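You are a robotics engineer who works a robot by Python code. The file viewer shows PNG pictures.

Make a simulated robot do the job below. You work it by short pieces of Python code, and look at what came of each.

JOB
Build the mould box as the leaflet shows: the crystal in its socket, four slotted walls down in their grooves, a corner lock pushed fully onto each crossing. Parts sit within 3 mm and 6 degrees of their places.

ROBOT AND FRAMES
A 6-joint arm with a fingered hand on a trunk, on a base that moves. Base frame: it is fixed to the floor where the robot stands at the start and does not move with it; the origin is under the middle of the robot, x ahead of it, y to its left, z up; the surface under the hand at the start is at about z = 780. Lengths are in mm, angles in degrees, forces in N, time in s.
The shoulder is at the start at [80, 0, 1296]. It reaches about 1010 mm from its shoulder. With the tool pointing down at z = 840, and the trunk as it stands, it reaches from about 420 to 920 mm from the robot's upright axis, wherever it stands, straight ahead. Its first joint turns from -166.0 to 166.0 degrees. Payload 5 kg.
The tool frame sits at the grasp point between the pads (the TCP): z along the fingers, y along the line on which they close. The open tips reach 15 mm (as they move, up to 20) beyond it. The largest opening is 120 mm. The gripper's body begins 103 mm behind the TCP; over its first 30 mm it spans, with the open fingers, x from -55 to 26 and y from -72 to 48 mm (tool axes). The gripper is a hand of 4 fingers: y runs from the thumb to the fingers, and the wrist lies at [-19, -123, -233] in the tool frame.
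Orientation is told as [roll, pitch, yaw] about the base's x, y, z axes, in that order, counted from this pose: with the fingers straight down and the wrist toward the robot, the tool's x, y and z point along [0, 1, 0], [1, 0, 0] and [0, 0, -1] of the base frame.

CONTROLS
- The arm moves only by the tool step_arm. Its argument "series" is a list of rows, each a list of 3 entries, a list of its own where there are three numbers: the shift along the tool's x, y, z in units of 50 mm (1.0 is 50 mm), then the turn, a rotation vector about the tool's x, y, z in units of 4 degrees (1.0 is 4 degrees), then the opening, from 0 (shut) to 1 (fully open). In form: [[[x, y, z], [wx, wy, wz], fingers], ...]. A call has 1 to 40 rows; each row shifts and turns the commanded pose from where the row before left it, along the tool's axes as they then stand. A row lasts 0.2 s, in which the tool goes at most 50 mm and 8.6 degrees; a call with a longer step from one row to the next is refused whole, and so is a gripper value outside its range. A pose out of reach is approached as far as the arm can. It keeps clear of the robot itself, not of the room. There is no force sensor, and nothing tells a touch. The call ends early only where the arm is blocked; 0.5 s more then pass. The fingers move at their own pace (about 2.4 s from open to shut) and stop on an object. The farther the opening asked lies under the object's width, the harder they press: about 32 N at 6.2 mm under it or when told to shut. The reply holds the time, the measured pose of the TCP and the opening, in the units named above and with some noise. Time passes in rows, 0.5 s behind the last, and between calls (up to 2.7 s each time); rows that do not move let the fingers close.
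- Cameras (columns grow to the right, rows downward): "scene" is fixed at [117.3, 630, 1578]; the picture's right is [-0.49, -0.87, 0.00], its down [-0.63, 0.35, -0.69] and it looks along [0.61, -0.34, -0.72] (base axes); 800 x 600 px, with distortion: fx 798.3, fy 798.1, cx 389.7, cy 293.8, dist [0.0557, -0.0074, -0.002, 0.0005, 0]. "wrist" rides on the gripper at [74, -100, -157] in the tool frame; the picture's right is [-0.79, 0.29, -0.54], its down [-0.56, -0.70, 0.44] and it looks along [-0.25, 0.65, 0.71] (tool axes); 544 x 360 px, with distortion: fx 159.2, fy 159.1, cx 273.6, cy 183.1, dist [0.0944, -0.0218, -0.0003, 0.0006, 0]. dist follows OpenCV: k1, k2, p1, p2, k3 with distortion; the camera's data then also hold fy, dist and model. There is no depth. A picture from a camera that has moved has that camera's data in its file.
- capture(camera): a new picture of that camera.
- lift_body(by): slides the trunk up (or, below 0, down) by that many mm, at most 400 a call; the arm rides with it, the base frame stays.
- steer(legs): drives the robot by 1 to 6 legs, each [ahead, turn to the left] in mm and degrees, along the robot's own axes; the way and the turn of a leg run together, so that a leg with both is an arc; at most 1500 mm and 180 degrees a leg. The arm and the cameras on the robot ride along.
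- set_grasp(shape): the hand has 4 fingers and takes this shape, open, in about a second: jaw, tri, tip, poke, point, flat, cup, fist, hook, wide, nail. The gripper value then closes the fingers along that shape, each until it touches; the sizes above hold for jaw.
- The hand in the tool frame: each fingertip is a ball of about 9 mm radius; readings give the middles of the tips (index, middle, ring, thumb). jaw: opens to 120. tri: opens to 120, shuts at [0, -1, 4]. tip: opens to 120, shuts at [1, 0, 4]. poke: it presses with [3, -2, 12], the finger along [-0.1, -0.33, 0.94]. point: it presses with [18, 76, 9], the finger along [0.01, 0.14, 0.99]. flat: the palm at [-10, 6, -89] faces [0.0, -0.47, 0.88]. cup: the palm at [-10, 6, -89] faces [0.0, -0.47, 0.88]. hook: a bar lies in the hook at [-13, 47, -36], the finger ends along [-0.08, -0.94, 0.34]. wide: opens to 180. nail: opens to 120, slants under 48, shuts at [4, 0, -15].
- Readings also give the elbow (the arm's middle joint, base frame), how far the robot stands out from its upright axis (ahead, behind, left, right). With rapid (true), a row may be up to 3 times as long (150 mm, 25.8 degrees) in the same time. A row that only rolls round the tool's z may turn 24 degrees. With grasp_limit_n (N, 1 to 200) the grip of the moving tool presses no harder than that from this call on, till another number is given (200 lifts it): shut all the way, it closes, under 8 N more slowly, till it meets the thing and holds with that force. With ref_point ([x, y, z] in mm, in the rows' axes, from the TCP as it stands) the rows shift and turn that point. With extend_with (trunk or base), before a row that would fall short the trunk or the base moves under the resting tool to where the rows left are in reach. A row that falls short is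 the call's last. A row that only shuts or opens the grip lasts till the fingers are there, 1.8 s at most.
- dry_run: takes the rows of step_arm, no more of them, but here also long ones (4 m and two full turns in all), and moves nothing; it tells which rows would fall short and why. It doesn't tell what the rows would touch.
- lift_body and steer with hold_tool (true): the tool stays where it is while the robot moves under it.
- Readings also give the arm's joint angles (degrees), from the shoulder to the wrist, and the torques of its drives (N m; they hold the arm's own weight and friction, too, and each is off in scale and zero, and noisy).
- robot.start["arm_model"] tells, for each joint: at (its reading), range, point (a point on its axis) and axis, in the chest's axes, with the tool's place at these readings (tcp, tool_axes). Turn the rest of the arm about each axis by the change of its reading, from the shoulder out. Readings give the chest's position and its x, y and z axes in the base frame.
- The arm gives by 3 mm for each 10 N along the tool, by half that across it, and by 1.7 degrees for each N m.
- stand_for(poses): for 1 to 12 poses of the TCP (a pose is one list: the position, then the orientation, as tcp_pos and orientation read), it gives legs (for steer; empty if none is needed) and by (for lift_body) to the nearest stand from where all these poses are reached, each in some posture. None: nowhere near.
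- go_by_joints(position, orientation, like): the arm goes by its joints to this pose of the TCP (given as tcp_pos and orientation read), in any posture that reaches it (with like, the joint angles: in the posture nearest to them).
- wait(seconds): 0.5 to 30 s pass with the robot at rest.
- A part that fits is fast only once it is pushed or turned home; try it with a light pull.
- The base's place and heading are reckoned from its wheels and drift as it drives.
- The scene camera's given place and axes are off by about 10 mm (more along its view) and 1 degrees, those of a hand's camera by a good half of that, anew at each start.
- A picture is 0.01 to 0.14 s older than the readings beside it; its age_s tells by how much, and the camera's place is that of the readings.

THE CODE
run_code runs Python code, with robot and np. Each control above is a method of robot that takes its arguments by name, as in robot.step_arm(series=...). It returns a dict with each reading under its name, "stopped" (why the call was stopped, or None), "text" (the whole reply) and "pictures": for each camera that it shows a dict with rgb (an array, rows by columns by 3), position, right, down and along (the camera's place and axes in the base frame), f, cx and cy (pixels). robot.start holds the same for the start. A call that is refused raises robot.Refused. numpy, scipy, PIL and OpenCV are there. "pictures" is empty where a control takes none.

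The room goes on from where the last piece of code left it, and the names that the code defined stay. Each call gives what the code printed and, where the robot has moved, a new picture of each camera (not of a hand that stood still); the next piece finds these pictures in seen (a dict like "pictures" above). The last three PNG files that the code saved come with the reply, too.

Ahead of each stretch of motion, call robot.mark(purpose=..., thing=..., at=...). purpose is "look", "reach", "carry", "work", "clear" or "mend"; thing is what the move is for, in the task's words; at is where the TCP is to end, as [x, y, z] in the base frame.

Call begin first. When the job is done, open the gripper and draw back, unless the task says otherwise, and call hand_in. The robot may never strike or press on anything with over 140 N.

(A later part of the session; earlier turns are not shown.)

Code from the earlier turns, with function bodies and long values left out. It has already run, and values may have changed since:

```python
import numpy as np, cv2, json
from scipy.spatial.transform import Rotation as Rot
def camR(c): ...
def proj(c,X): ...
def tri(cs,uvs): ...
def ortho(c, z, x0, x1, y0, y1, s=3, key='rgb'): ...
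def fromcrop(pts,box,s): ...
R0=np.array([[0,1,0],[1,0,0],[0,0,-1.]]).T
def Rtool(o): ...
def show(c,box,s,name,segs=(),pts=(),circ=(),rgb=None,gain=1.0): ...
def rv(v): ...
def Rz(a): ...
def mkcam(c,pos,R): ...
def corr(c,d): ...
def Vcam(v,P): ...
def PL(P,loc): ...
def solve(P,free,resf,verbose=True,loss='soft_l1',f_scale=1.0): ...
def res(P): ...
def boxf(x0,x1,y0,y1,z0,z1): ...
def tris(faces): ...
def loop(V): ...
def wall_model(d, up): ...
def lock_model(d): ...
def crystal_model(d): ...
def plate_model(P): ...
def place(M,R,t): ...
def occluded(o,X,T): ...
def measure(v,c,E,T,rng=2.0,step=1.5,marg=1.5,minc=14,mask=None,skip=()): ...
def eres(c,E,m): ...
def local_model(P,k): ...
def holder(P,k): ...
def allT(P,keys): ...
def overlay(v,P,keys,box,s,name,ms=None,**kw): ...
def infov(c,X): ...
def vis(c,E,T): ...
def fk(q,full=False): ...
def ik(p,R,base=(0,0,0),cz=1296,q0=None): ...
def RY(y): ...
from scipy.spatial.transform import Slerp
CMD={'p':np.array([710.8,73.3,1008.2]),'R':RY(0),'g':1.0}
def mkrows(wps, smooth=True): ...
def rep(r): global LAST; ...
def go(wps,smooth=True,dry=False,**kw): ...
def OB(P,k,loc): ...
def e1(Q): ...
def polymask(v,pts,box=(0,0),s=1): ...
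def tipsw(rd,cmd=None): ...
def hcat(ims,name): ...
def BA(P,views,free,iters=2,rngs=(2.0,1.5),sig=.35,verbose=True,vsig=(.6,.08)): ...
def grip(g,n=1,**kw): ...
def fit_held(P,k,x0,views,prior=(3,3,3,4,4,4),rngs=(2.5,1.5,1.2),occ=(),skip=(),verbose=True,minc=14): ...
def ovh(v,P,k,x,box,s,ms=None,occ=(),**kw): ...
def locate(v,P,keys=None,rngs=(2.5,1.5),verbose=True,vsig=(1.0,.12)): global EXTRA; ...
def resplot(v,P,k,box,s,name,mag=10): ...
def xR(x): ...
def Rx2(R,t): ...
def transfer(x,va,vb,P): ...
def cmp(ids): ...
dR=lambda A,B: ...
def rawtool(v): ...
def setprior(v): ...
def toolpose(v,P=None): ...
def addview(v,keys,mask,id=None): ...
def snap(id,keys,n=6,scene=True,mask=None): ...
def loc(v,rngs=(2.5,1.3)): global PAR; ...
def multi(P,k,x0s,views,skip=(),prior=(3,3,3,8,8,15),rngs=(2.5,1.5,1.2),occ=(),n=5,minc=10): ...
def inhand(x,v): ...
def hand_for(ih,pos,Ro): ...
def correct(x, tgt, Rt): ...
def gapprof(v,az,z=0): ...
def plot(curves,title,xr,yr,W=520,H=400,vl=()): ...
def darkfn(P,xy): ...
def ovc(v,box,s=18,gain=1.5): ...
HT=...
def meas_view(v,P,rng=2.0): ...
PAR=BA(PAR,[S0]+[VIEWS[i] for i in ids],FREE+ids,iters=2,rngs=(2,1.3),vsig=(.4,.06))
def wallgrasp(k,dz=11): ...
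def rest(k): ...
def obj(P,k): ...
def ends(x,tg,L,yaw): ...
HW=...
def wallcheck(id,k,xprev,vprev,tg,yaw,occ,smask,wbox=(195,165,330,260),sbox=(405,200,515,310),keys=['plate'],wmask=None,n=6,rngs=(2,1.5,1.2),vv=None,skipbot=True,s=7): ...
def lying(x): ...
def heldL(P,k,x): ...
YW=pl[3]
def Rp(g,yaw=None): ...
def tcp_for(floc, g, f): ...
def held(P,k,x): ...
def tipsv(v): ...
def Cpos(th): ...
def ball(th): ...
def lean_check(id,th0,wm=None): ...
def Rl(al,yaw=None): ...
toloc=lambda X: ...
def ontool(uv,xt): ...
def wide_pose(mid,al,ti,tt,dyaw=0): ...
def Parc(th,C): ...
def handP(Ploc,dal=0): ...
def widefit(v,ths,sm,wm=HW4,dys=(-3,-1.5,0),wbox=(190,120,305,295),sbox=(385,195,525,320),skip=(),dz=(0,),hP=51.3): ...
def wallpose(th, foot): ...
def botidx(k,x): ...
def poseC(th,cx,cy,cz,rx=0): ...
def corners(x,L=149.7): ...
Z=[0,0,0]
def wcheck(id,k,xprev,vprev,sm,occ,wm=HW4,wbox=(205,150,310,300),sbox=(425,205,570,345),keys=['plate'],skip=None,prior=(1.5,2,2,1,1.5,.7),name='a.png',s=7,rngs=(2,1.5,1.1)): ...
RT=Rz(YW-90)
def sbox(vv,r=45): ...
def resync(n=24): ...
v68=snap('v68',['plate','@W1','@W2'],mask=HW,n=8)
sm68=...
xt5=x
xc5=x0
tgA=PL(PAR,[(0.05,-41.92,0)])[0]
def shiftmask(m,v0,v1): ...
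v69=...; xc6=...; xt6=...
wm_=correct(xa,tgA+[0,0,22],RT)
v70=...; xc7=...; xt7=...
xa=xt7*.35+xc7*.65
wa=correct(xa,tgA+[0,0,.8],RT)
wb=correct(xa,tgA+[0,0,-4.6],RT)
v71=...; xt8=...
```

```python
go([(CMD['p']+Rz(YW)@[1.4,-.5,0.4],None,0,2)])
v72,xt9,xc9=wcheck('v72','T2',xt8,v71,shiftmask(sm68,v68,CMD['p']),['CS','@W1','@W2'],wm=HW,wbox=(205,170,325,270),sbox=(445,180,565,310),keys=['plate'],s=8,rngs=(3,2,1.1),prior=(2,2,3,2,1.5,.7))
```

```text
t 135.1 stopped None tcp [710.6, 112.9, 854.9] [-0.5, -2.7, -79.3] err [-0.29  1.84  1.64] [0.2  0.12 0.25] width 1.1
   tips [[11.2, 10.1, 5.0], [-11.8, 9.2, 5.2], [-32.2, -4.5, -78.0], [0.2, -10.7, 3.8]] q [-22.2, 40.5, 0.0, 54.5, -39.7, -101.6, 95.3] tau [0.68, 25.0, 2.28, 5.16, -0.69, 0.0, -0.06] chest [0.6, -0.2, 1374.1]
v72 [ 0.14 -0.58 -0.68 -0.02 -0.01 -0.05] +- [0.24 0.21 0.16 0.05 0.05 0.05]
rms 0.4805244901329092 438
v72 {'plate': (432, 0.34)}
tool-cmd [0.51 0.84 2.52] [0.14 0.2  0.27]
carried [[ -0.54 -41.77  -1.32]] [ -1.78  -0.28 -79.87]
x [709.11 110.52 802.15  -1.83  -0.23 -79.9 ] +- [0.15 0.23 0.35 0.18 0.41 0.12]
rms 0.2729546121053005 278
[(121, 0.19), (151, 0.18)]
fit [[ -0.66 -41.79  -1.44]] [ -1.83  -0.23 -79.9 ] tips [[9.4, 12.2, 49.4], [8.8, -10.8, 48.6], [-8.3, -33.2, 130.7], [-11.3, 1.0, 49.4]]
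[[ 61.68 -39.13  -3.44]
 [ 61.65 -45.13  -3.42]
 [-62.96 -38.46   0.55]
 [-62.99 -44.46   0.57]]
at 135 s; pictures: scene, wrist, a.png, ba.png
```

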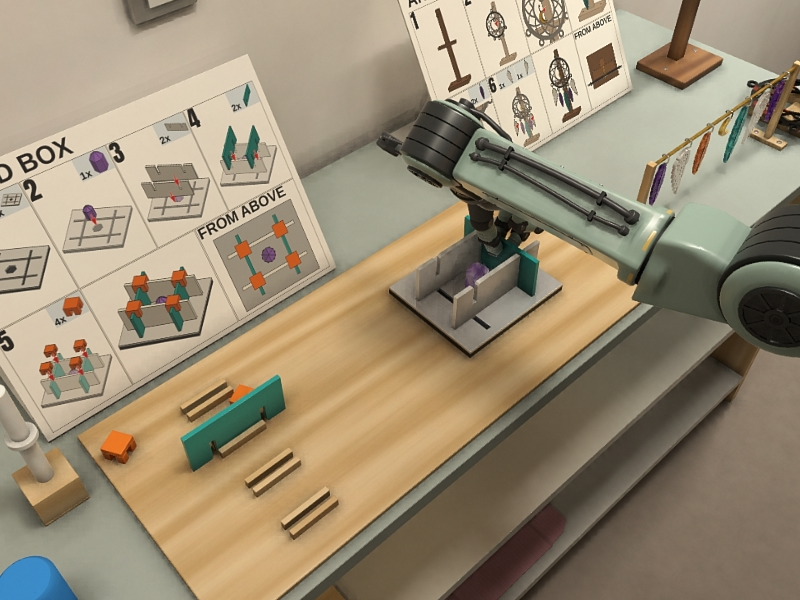

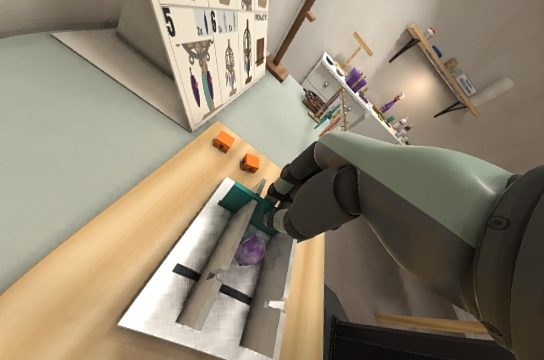

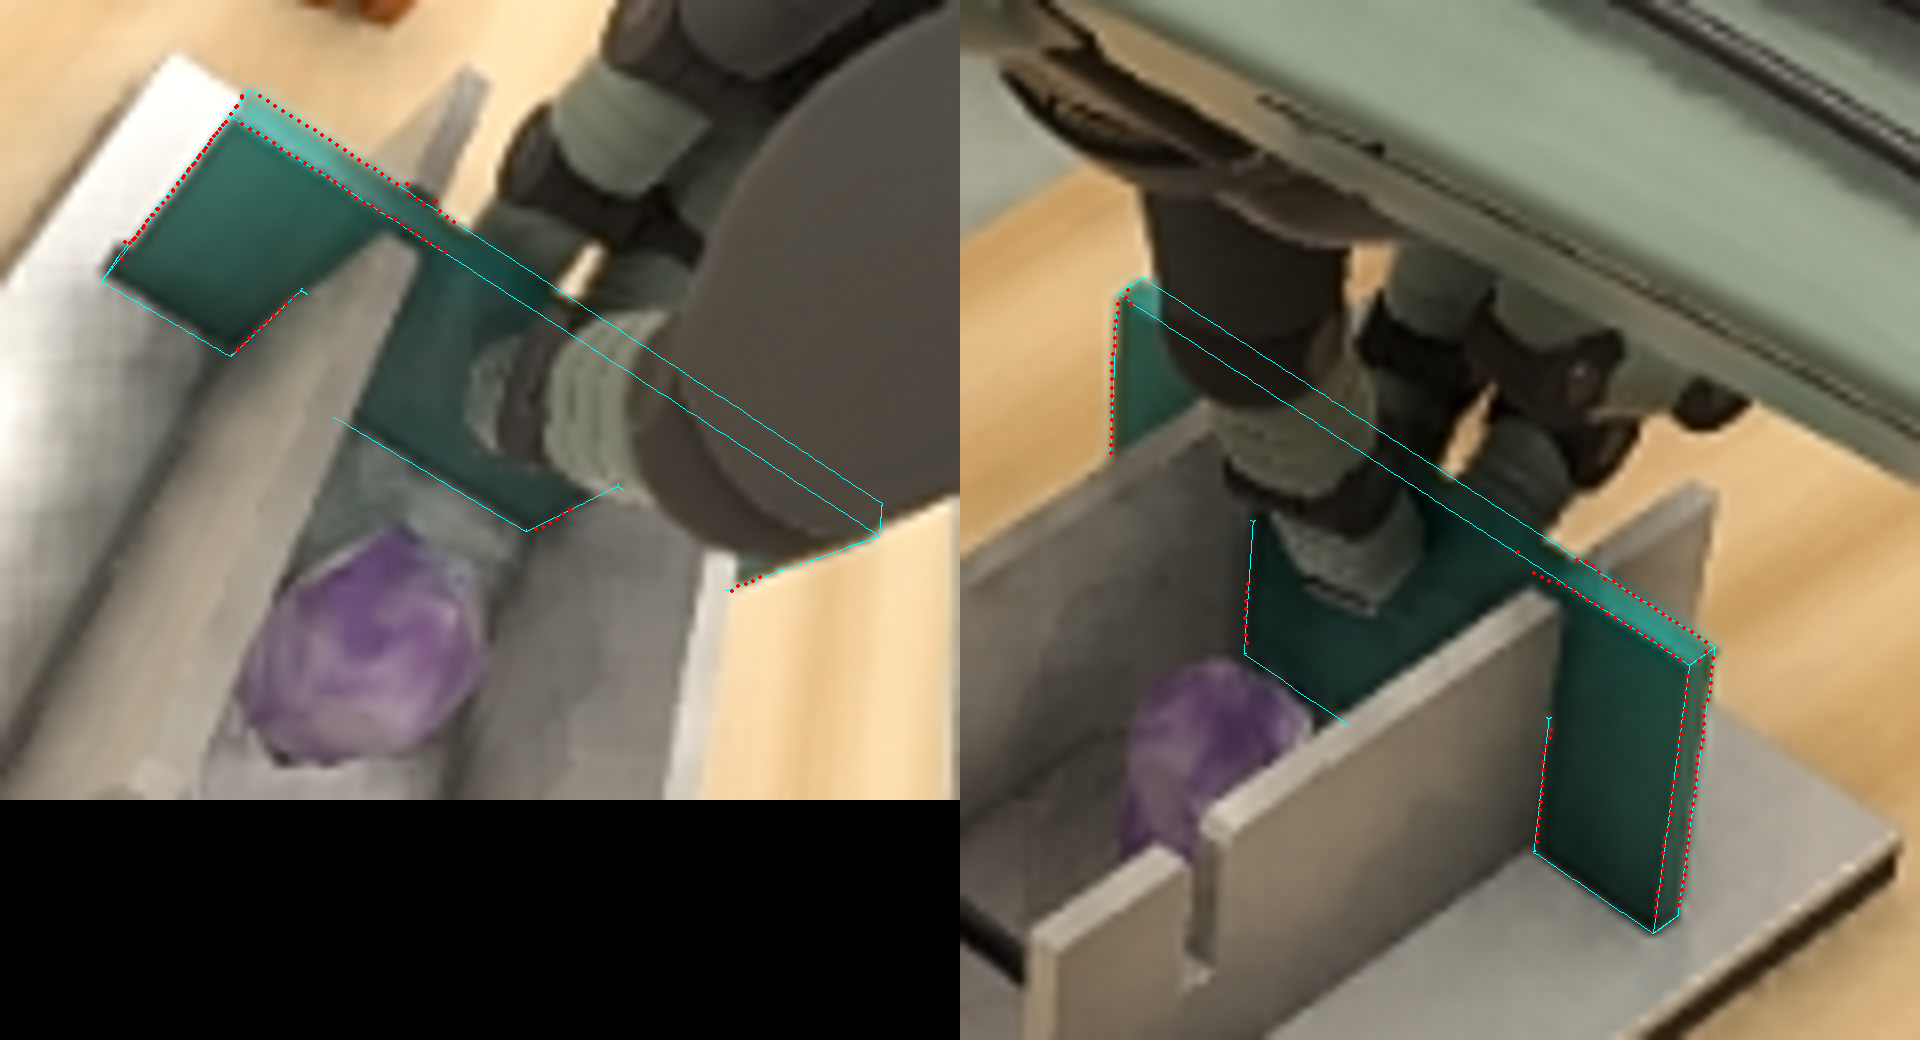

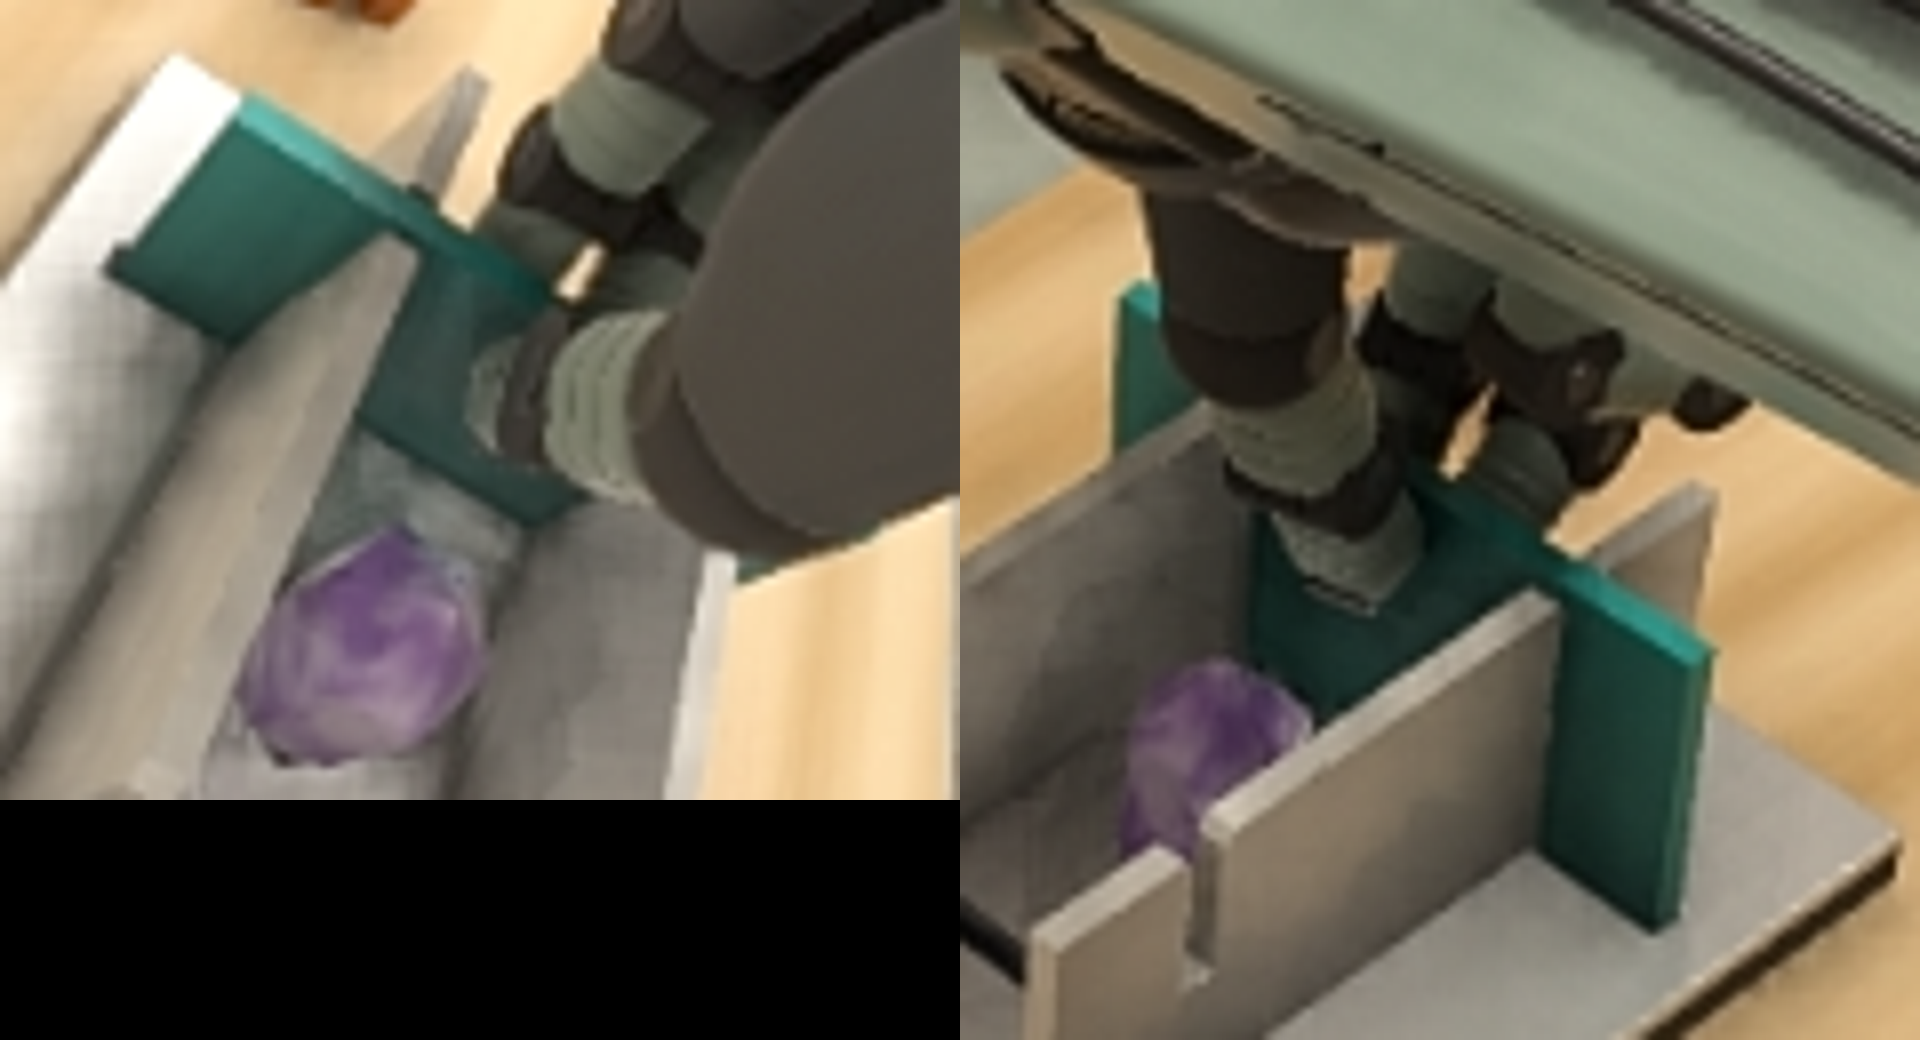

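```python
p0=CMD['p'].copy()
go([(p0+Rz(YW)@[0.2,-.3,2.8],None,0,2),(p0+Rz(YW)@[1.0,-.8,2.6],None,0,2),(p0+Rz(YW)@[0.6,-.6,-.3],None,0,3)])
v73,xt10,xc10=wcheck('v73','T2',xt9,v72,shiftmask(sm68,v68,CMD['p']),['CS','@W1','@W2'],wm=HW,wbox=(205,170,325,270),sbox=(445,180,565,310),keys=['plate'],s=8,rngs=(3,2,1.1),prior=(2,2,3,2,1.5,.7))
```

```text
t 136.8 stopped None tcp [711.0, 110.9, 854.2] [-0.5, -2.7, -79.3] err [-0.59  0.32  1.24] [0.2  0.12 0.25] width 1.0
   tips [[11.2, 10.1, 5.0], [-11.8, 9.2, 5.2], [-32.2, -4.5, -78.0], [0.2, -10.7, 3.8]] q [-22.1, 40.3, 0.0, 54.7, -39.6, -101.5, 95.4] tau [0.31, 26.54, 2.3, 6.73, -1.37, 0.02, 0.02] chest [0.8, 0.1, 1374.1]
v73 [ 0.1  -0.27 -1.03 -0.06 -0.02 -0.06] +- [0.23 0.21 0.16 0.05 0.05 0.05]
rms 0.4918657384779605 445
v73 {'plate': (439, 0.35)}
tool-cmd [-0.48  0.73  1.74] [0.21 0.19 0.23]
carried [[ -1.04 -42.25  -2.52]] [ -1.81  -0.16 -79.94]
x [709.97 110.33 800.93  -0.43  -0.13 -80.02] +- [0.14 0.23 0.36 0.18 0.42 0.12]
rms 0.3031434416096848 281
[(127, 0.25), (148, 0.15)]
fit [[  0.16 -42.13  -2.66]] [ -0.43  -0.13 -80.02] tips [[9.5, 12.2, 49.2], [8.9, -10.8, 49.0], [-8.2, -31.2, 131.6], [-11.2, 0.9, 49.5]]
[[ 62.53 -39.6   -3.13]
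 [ 62.49 -45.59  -3.12]
 [-62.17 -38.67  -2.19]
 [-62.21 -44.67  -2.18]]
at 137 s; pictures: scene, wrist, a.png, ba.png
```

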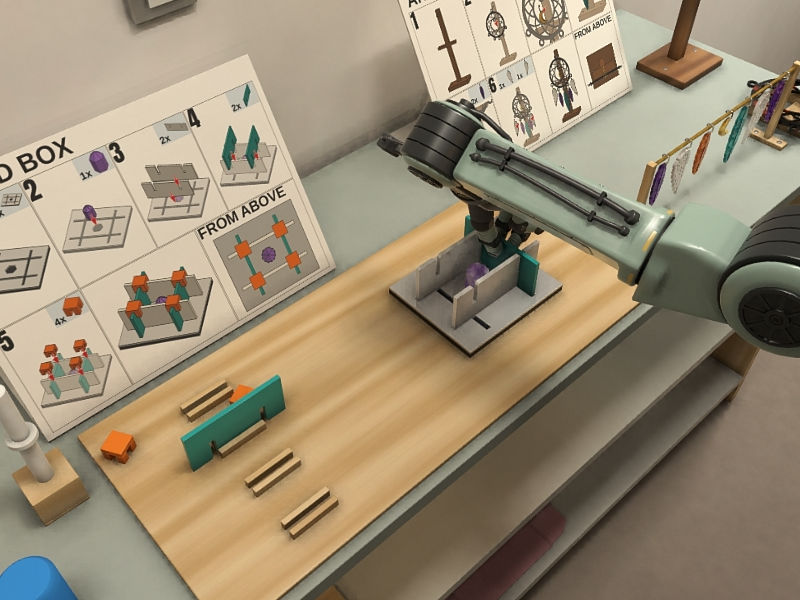

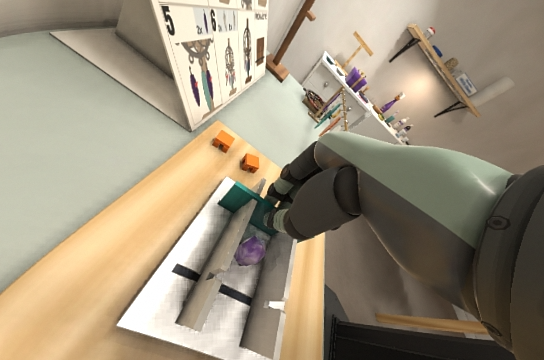

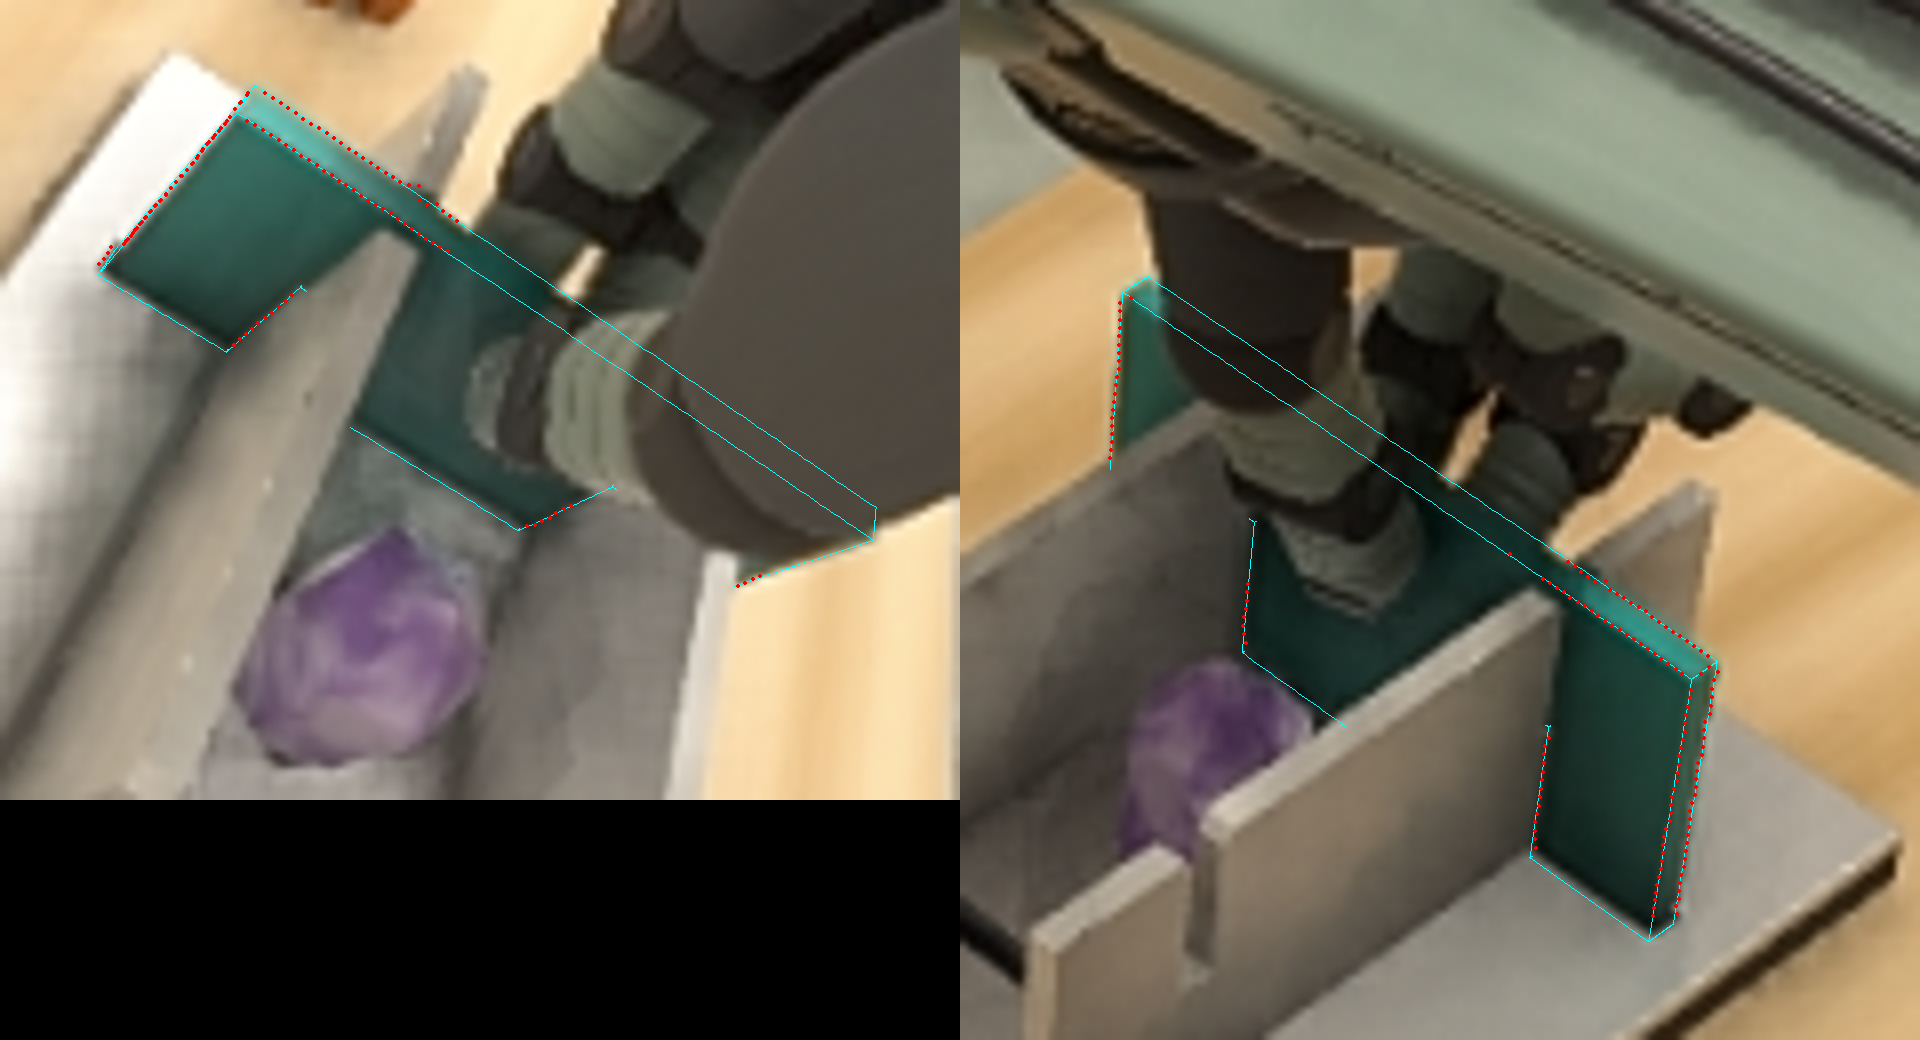

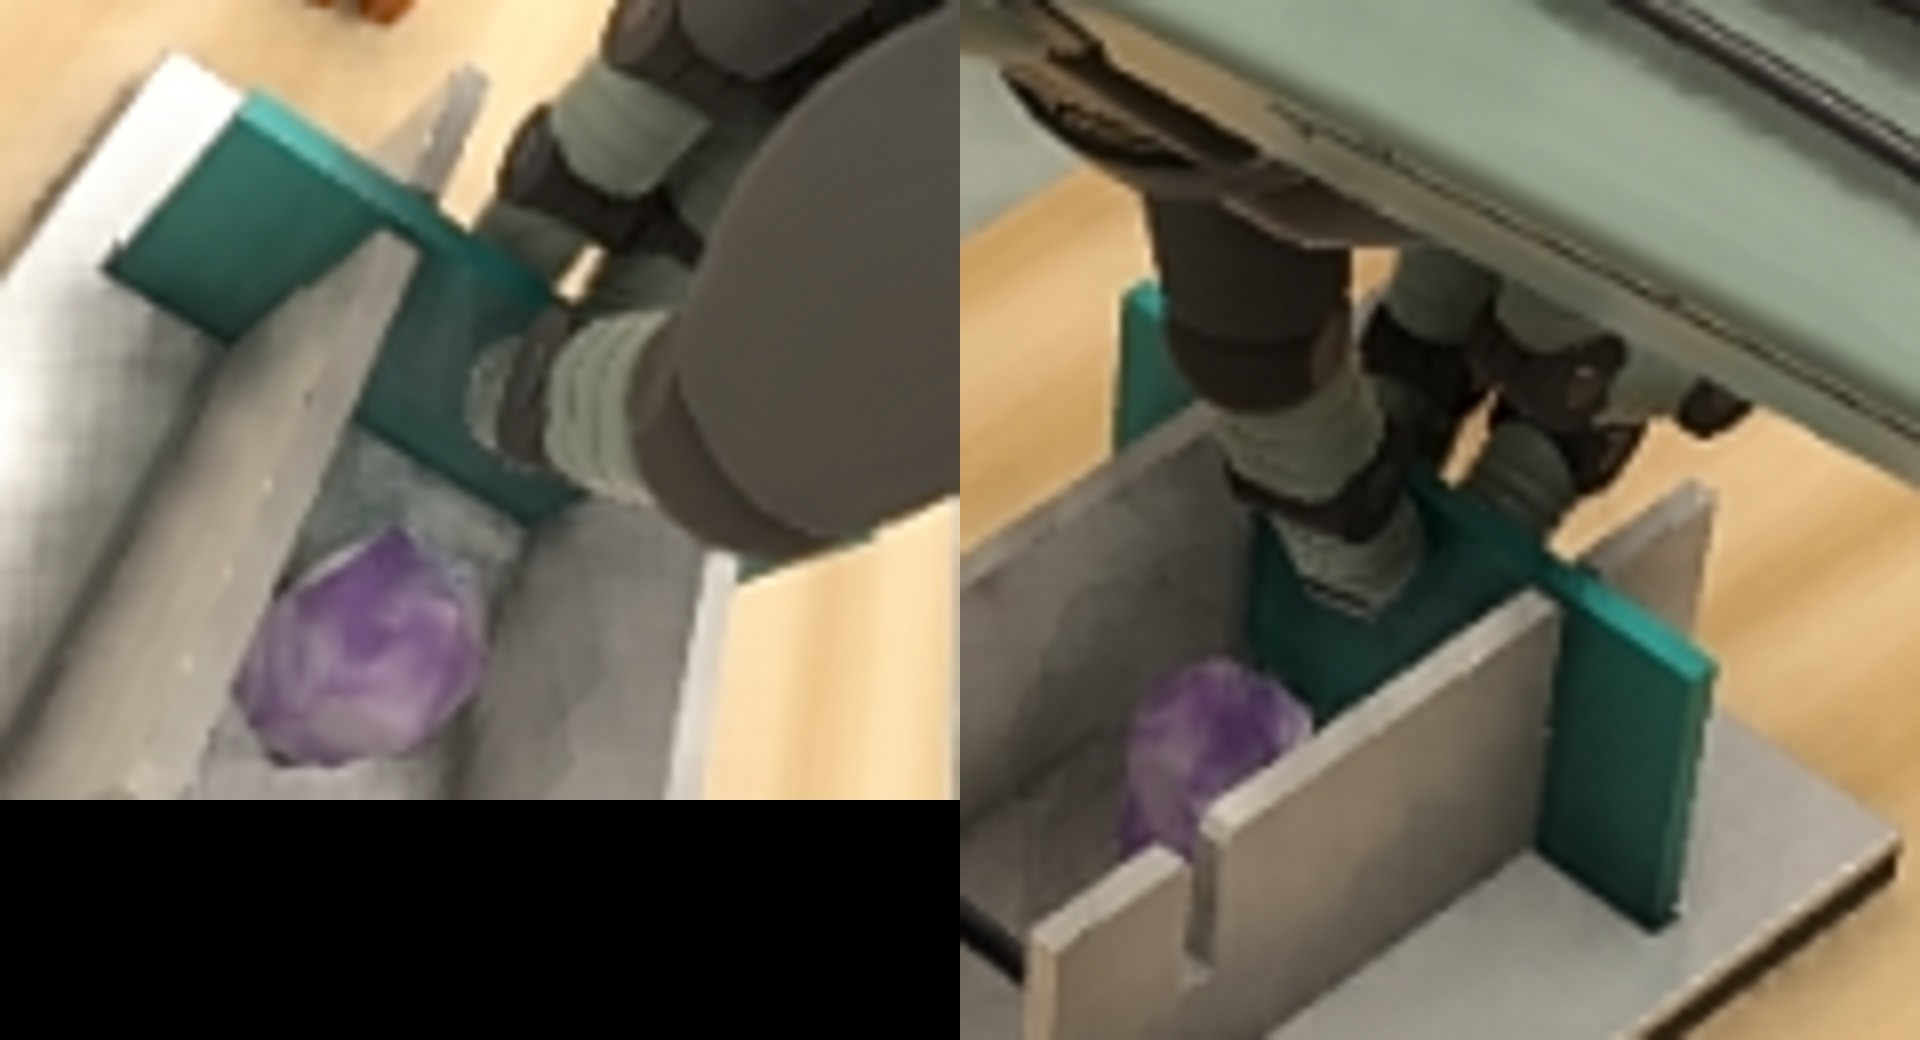

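```python
go([(CMD['p']+[0,0,-2.0],None,0,2)])
robot.mark(purpose='clear',thing='first teal slotted wall',at=[round(float(a),1) for a in CMD['p']+[0,0,40]])
r=robot.step_arm(series=[[Z,Z,g] for g in (.03,.06,.09,.12)],grasp_limit_n=5); CMD['g']=.12; rep(r)
v74,xt11,xc11=wcheck('v74','T2',xt10+[0,0,0,0,0,0],v73,shiftmask(sm68,v68,CMD['p'])|shiftmask(sm68,v68,CMD['p']+Rz(YW)@[0,5,0])|shiftmask(sm68,v68,CMD['p']+Rz(YW)@[0,-5,0]),['CS','@W1','@W2'],wm=HT,wbox=(205,170,325,270),sbox=(445,180,565,310),keys=['plate'],s=8,rngs=(3,2,1.1),prior=(2,2,3,2,1.5,.7))
```

```text
t 137.5 stopped None tcp [709.9, 111.7, 852.3] [-0.4, -2.7, -79.3] err [-1.69  1.12  1.34] [0.22 0.03 0.26] width 1.0
   tips [[11.2, 10.1, 5.0], [-11.8, 9.2, 5.2], [-32.2, -4.5, -78.0], [0.2, -10.7, 3.8]] q [-22.1, 40.5, 0.0, 54.2, -39.6, -101.2, 95.5] tau [0.74, 26.06, 2.31, 6.1, -1.15, 0.37, 0.05] chest [0.1, -0.3, 1375.0]
t 139.4 stopped None tcp [709.9, 112.1, 851.4] [-0.4, -2.7, -79.3] err [-1.69  1.52  0.44] [0.22 0.03 0.26] width 13.9
   tips [[10.2, 16.6, 5.3], [-10.4, 16.4, 5.0], [-33.0, -7.8, -65.5], [-1.1, -17.5, 2.2]] q [-22.1, 40.4, 0.0, 54.0, -39.5, -101.0, 95.7] tau [-0.39, 26.95, 1.9, 6.64, -1.44, -0.03, 0.06] chest [-0.7, -0.2, 1374.1]
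v74 [-0.18 -1.47 -1.04  0.02 -0.03  0.  ] +- [0.23 0.21 0.17 0.05 0.05 0.05]
rms 0.500721781094765 415
v74 {'plate': (409, 0.33)}
tool-cmd [-0.07  0.35  0.9 ] [0.2  0.03 0.26]
carried [[  0.65 -42.62  -5.49]] [ -0.27  -0.17 -79.99]
x [710.39 110.31 800.39  -0.02  -0.1  -79.99] +- [0.18 0.27 0.41 0.2  0.49 0.14]
rms 0.3009103843832676 250
[(110, 0.22), (134, 0.17)]
fit [[  0.57 -42.23  -3.2 ]] [ -0.02  -0.1  -79.99] tips [[16.4, 11.6, 46.9], [16.4, -9.0, 47.3], [-10.7, -31.5, 116.8], [-17.7, -0.1, 48.5]]
[[ 62.94 -39.66  -3.22]
 [ 62.9  -45.66  -3.21]
 [-61.76 -38.8   -3.19]
 [-61.8  -44.8   -3.18]]
at 139 s; pictures: scene, wrist, a.png, ba.png
```

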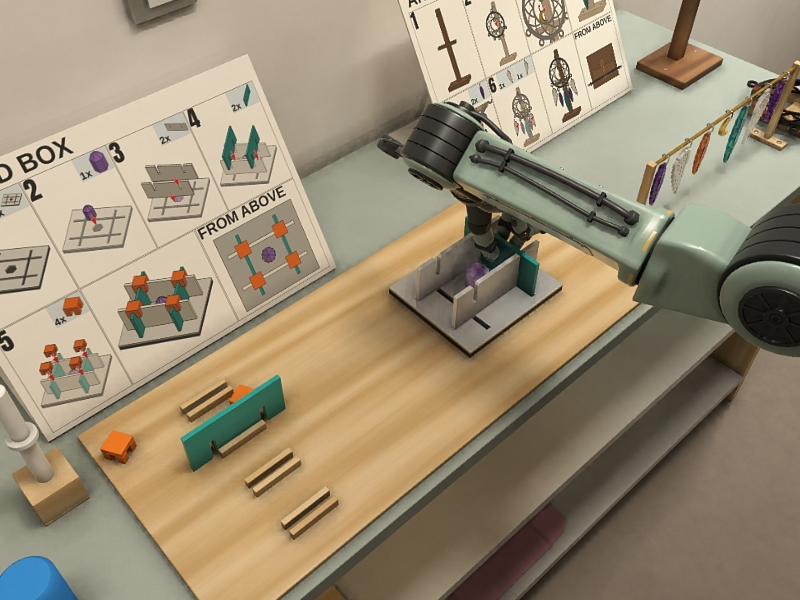

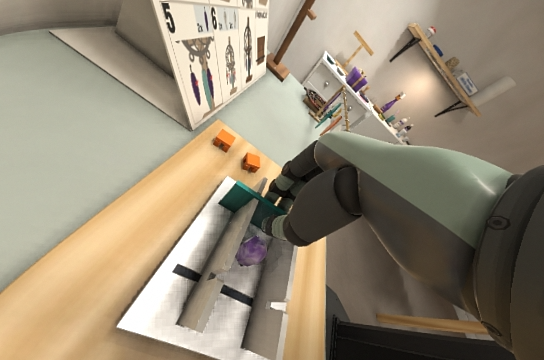

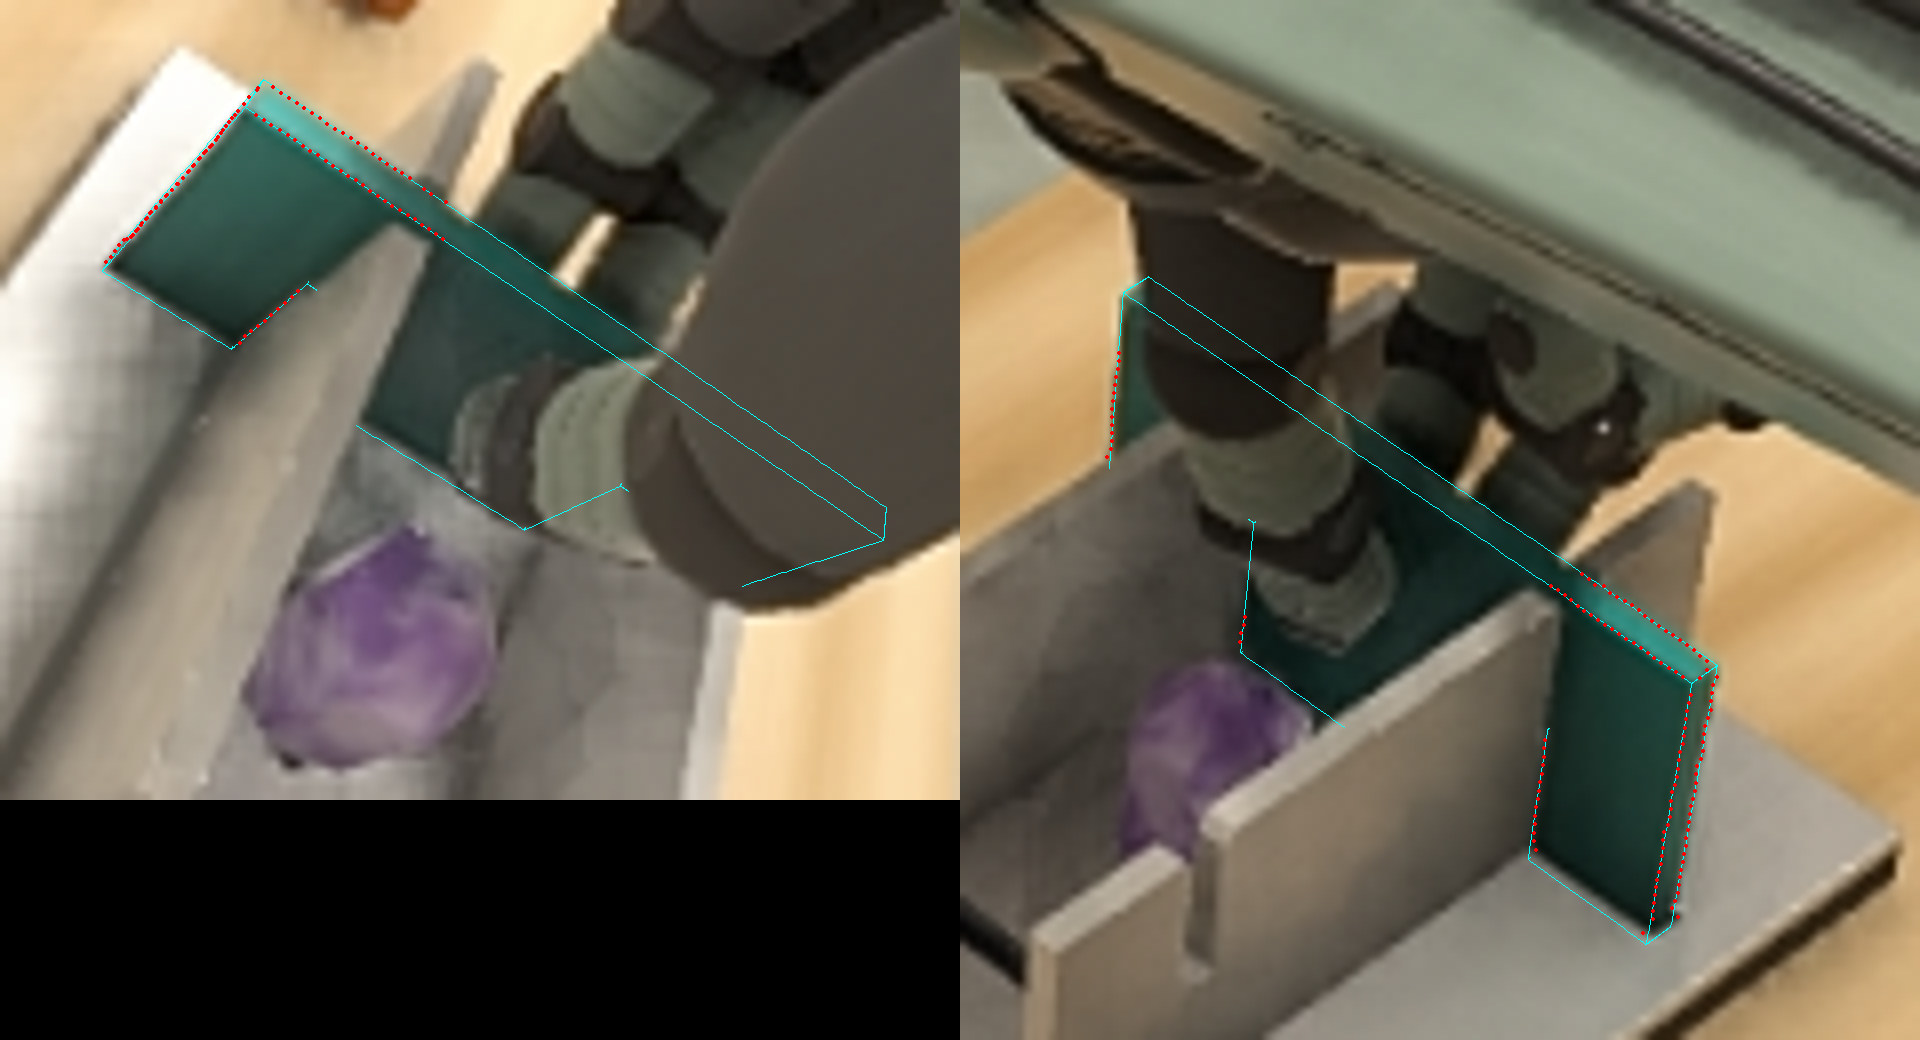

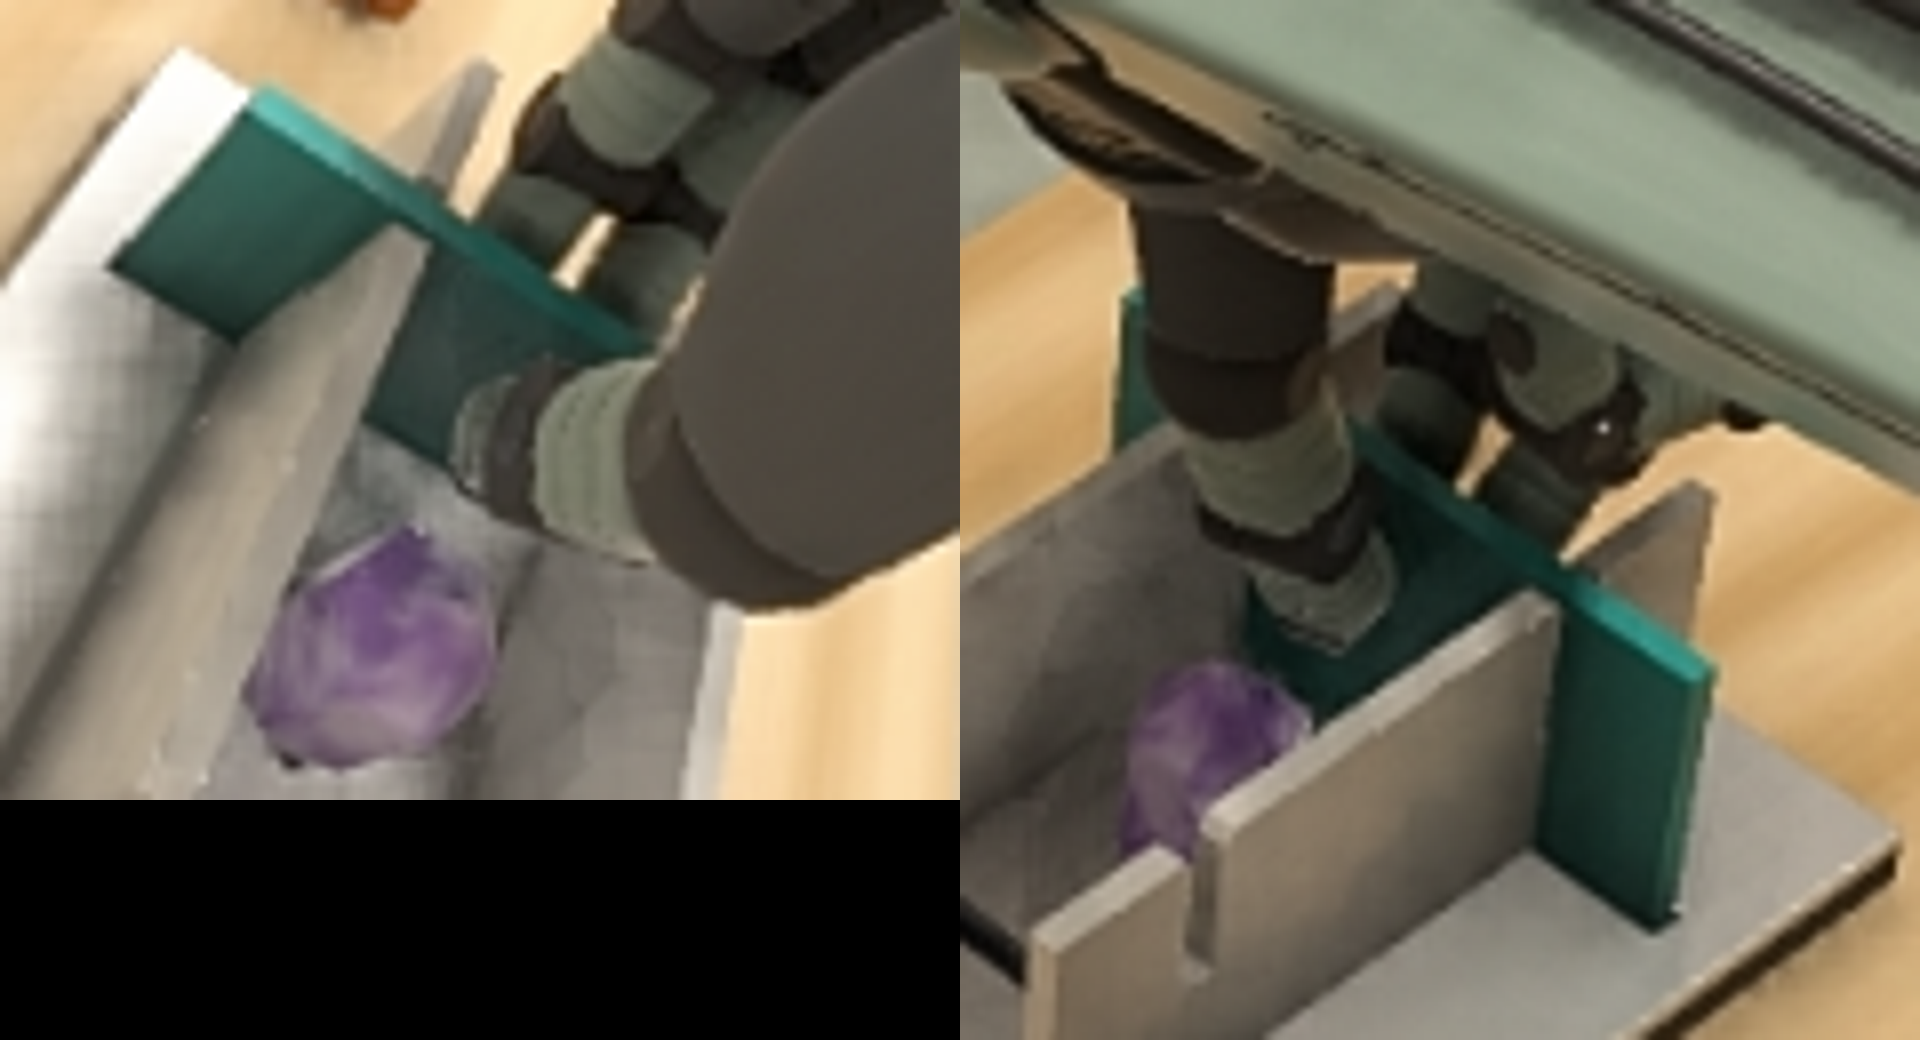

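```python
PAR['@T2']=np.r_[PL(PAR,[(0.4,-42.15,-3.4)])[0],0,0,YW-90.3]
ihT=inhand((xt7+xc7)/2,v70); print(ihT[0],np.degrees(Rot.from_matrix(ihT[1]).as_rotvec()))
r1=rest('T1'); gp1,Rg1=hand_for(ihT,r1[:3]-[0,0,.5],xR(r1)); print(gp1,Rot.from_matrix(Rg1@R0.T).as_euler('xyz',degrees=True))
ph=gp1+[0,0,31]; p0=CMD['p'].copy(); S=Slerp([0,1],Rot.from_matrix([CMD['R'],Rg1]))
pa=p0+[0,0,34]; pb=p0+(ph-p0)*.12; pb[2]=p0[2]+48; pc=p0+(ph-p0)*.94; pc[2]=ph[2]+14
wps=[(pa,None,.12,4),(pb,S(.1).as_matrix(),.16,2),(pc,S(.98).as_matrix(),.25,10),(ph,Rg1,.25,3)]
robot.mark(purpose='reach',thing='second teal slotted wall',at=[round(float(a),1) for a in gp1])
go(wps)
v75=snap('v75',['T1','LD','LC'],mask=HT,n=6); v=v75
v['occ']=['T1','LD','LC']; loc(v)
overlay(v,PAR,['T1','LD','LC'],(130,100,400,330),5,'w1.png',gain=1.2,circ=[(t,9) for t in tipsv(v)])
print(((tipsv(v)-r1[:3])@xR(r1)).round(1))
```

```text
[-0.32 -1.82 53.76] [-125.32 -125.81   -2.79]
[655.79 511.77 843.46] [-0.43 -2.97 10.75]
t 143.8 stopped None tcp [653.6, 512.1, 873.6] [-0.4, -3.0, 10.9] err [-2.19  0.33 -0.86] [ 0.04 -0.02  0.16] width 29.0
   tips [[11.7, 23.6, 4.9], [-10.4, 22.3, 4.8], [-32.6, -8.8, -64.2], [-1.3, -24.6, 3.0]] q [-46.6, 42.8, 0.0, 53.4, -25.0, -64.4, 40.1] tau [-0.04, 28.75, 2.15, 8.25, -0.86, 1.02, 0.03] chest [-0.7, -0.0, 1374.1]
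v75 [ 0.21 -0.41  0.07  0.03  0.03  0.01] +- [0.29 0.26 0.41 0.06 0.06 0.07]
rms 0.3099757029008212 163
v75 {'T1': (101, 0.27), 'LC': (56, 0.36)}
tool-cmd [-1.64  0.67 -0.09] [-0.04 -0.07  0.03]
[[ 21.3  13.4  80.4]
 [ 20.1  -8.7  80.7]
 [-14.5 -30.4 148.1]
 [-26.9   0.2  79.9]]
at 144 s; pictures: scene, wrist, w1.png
```

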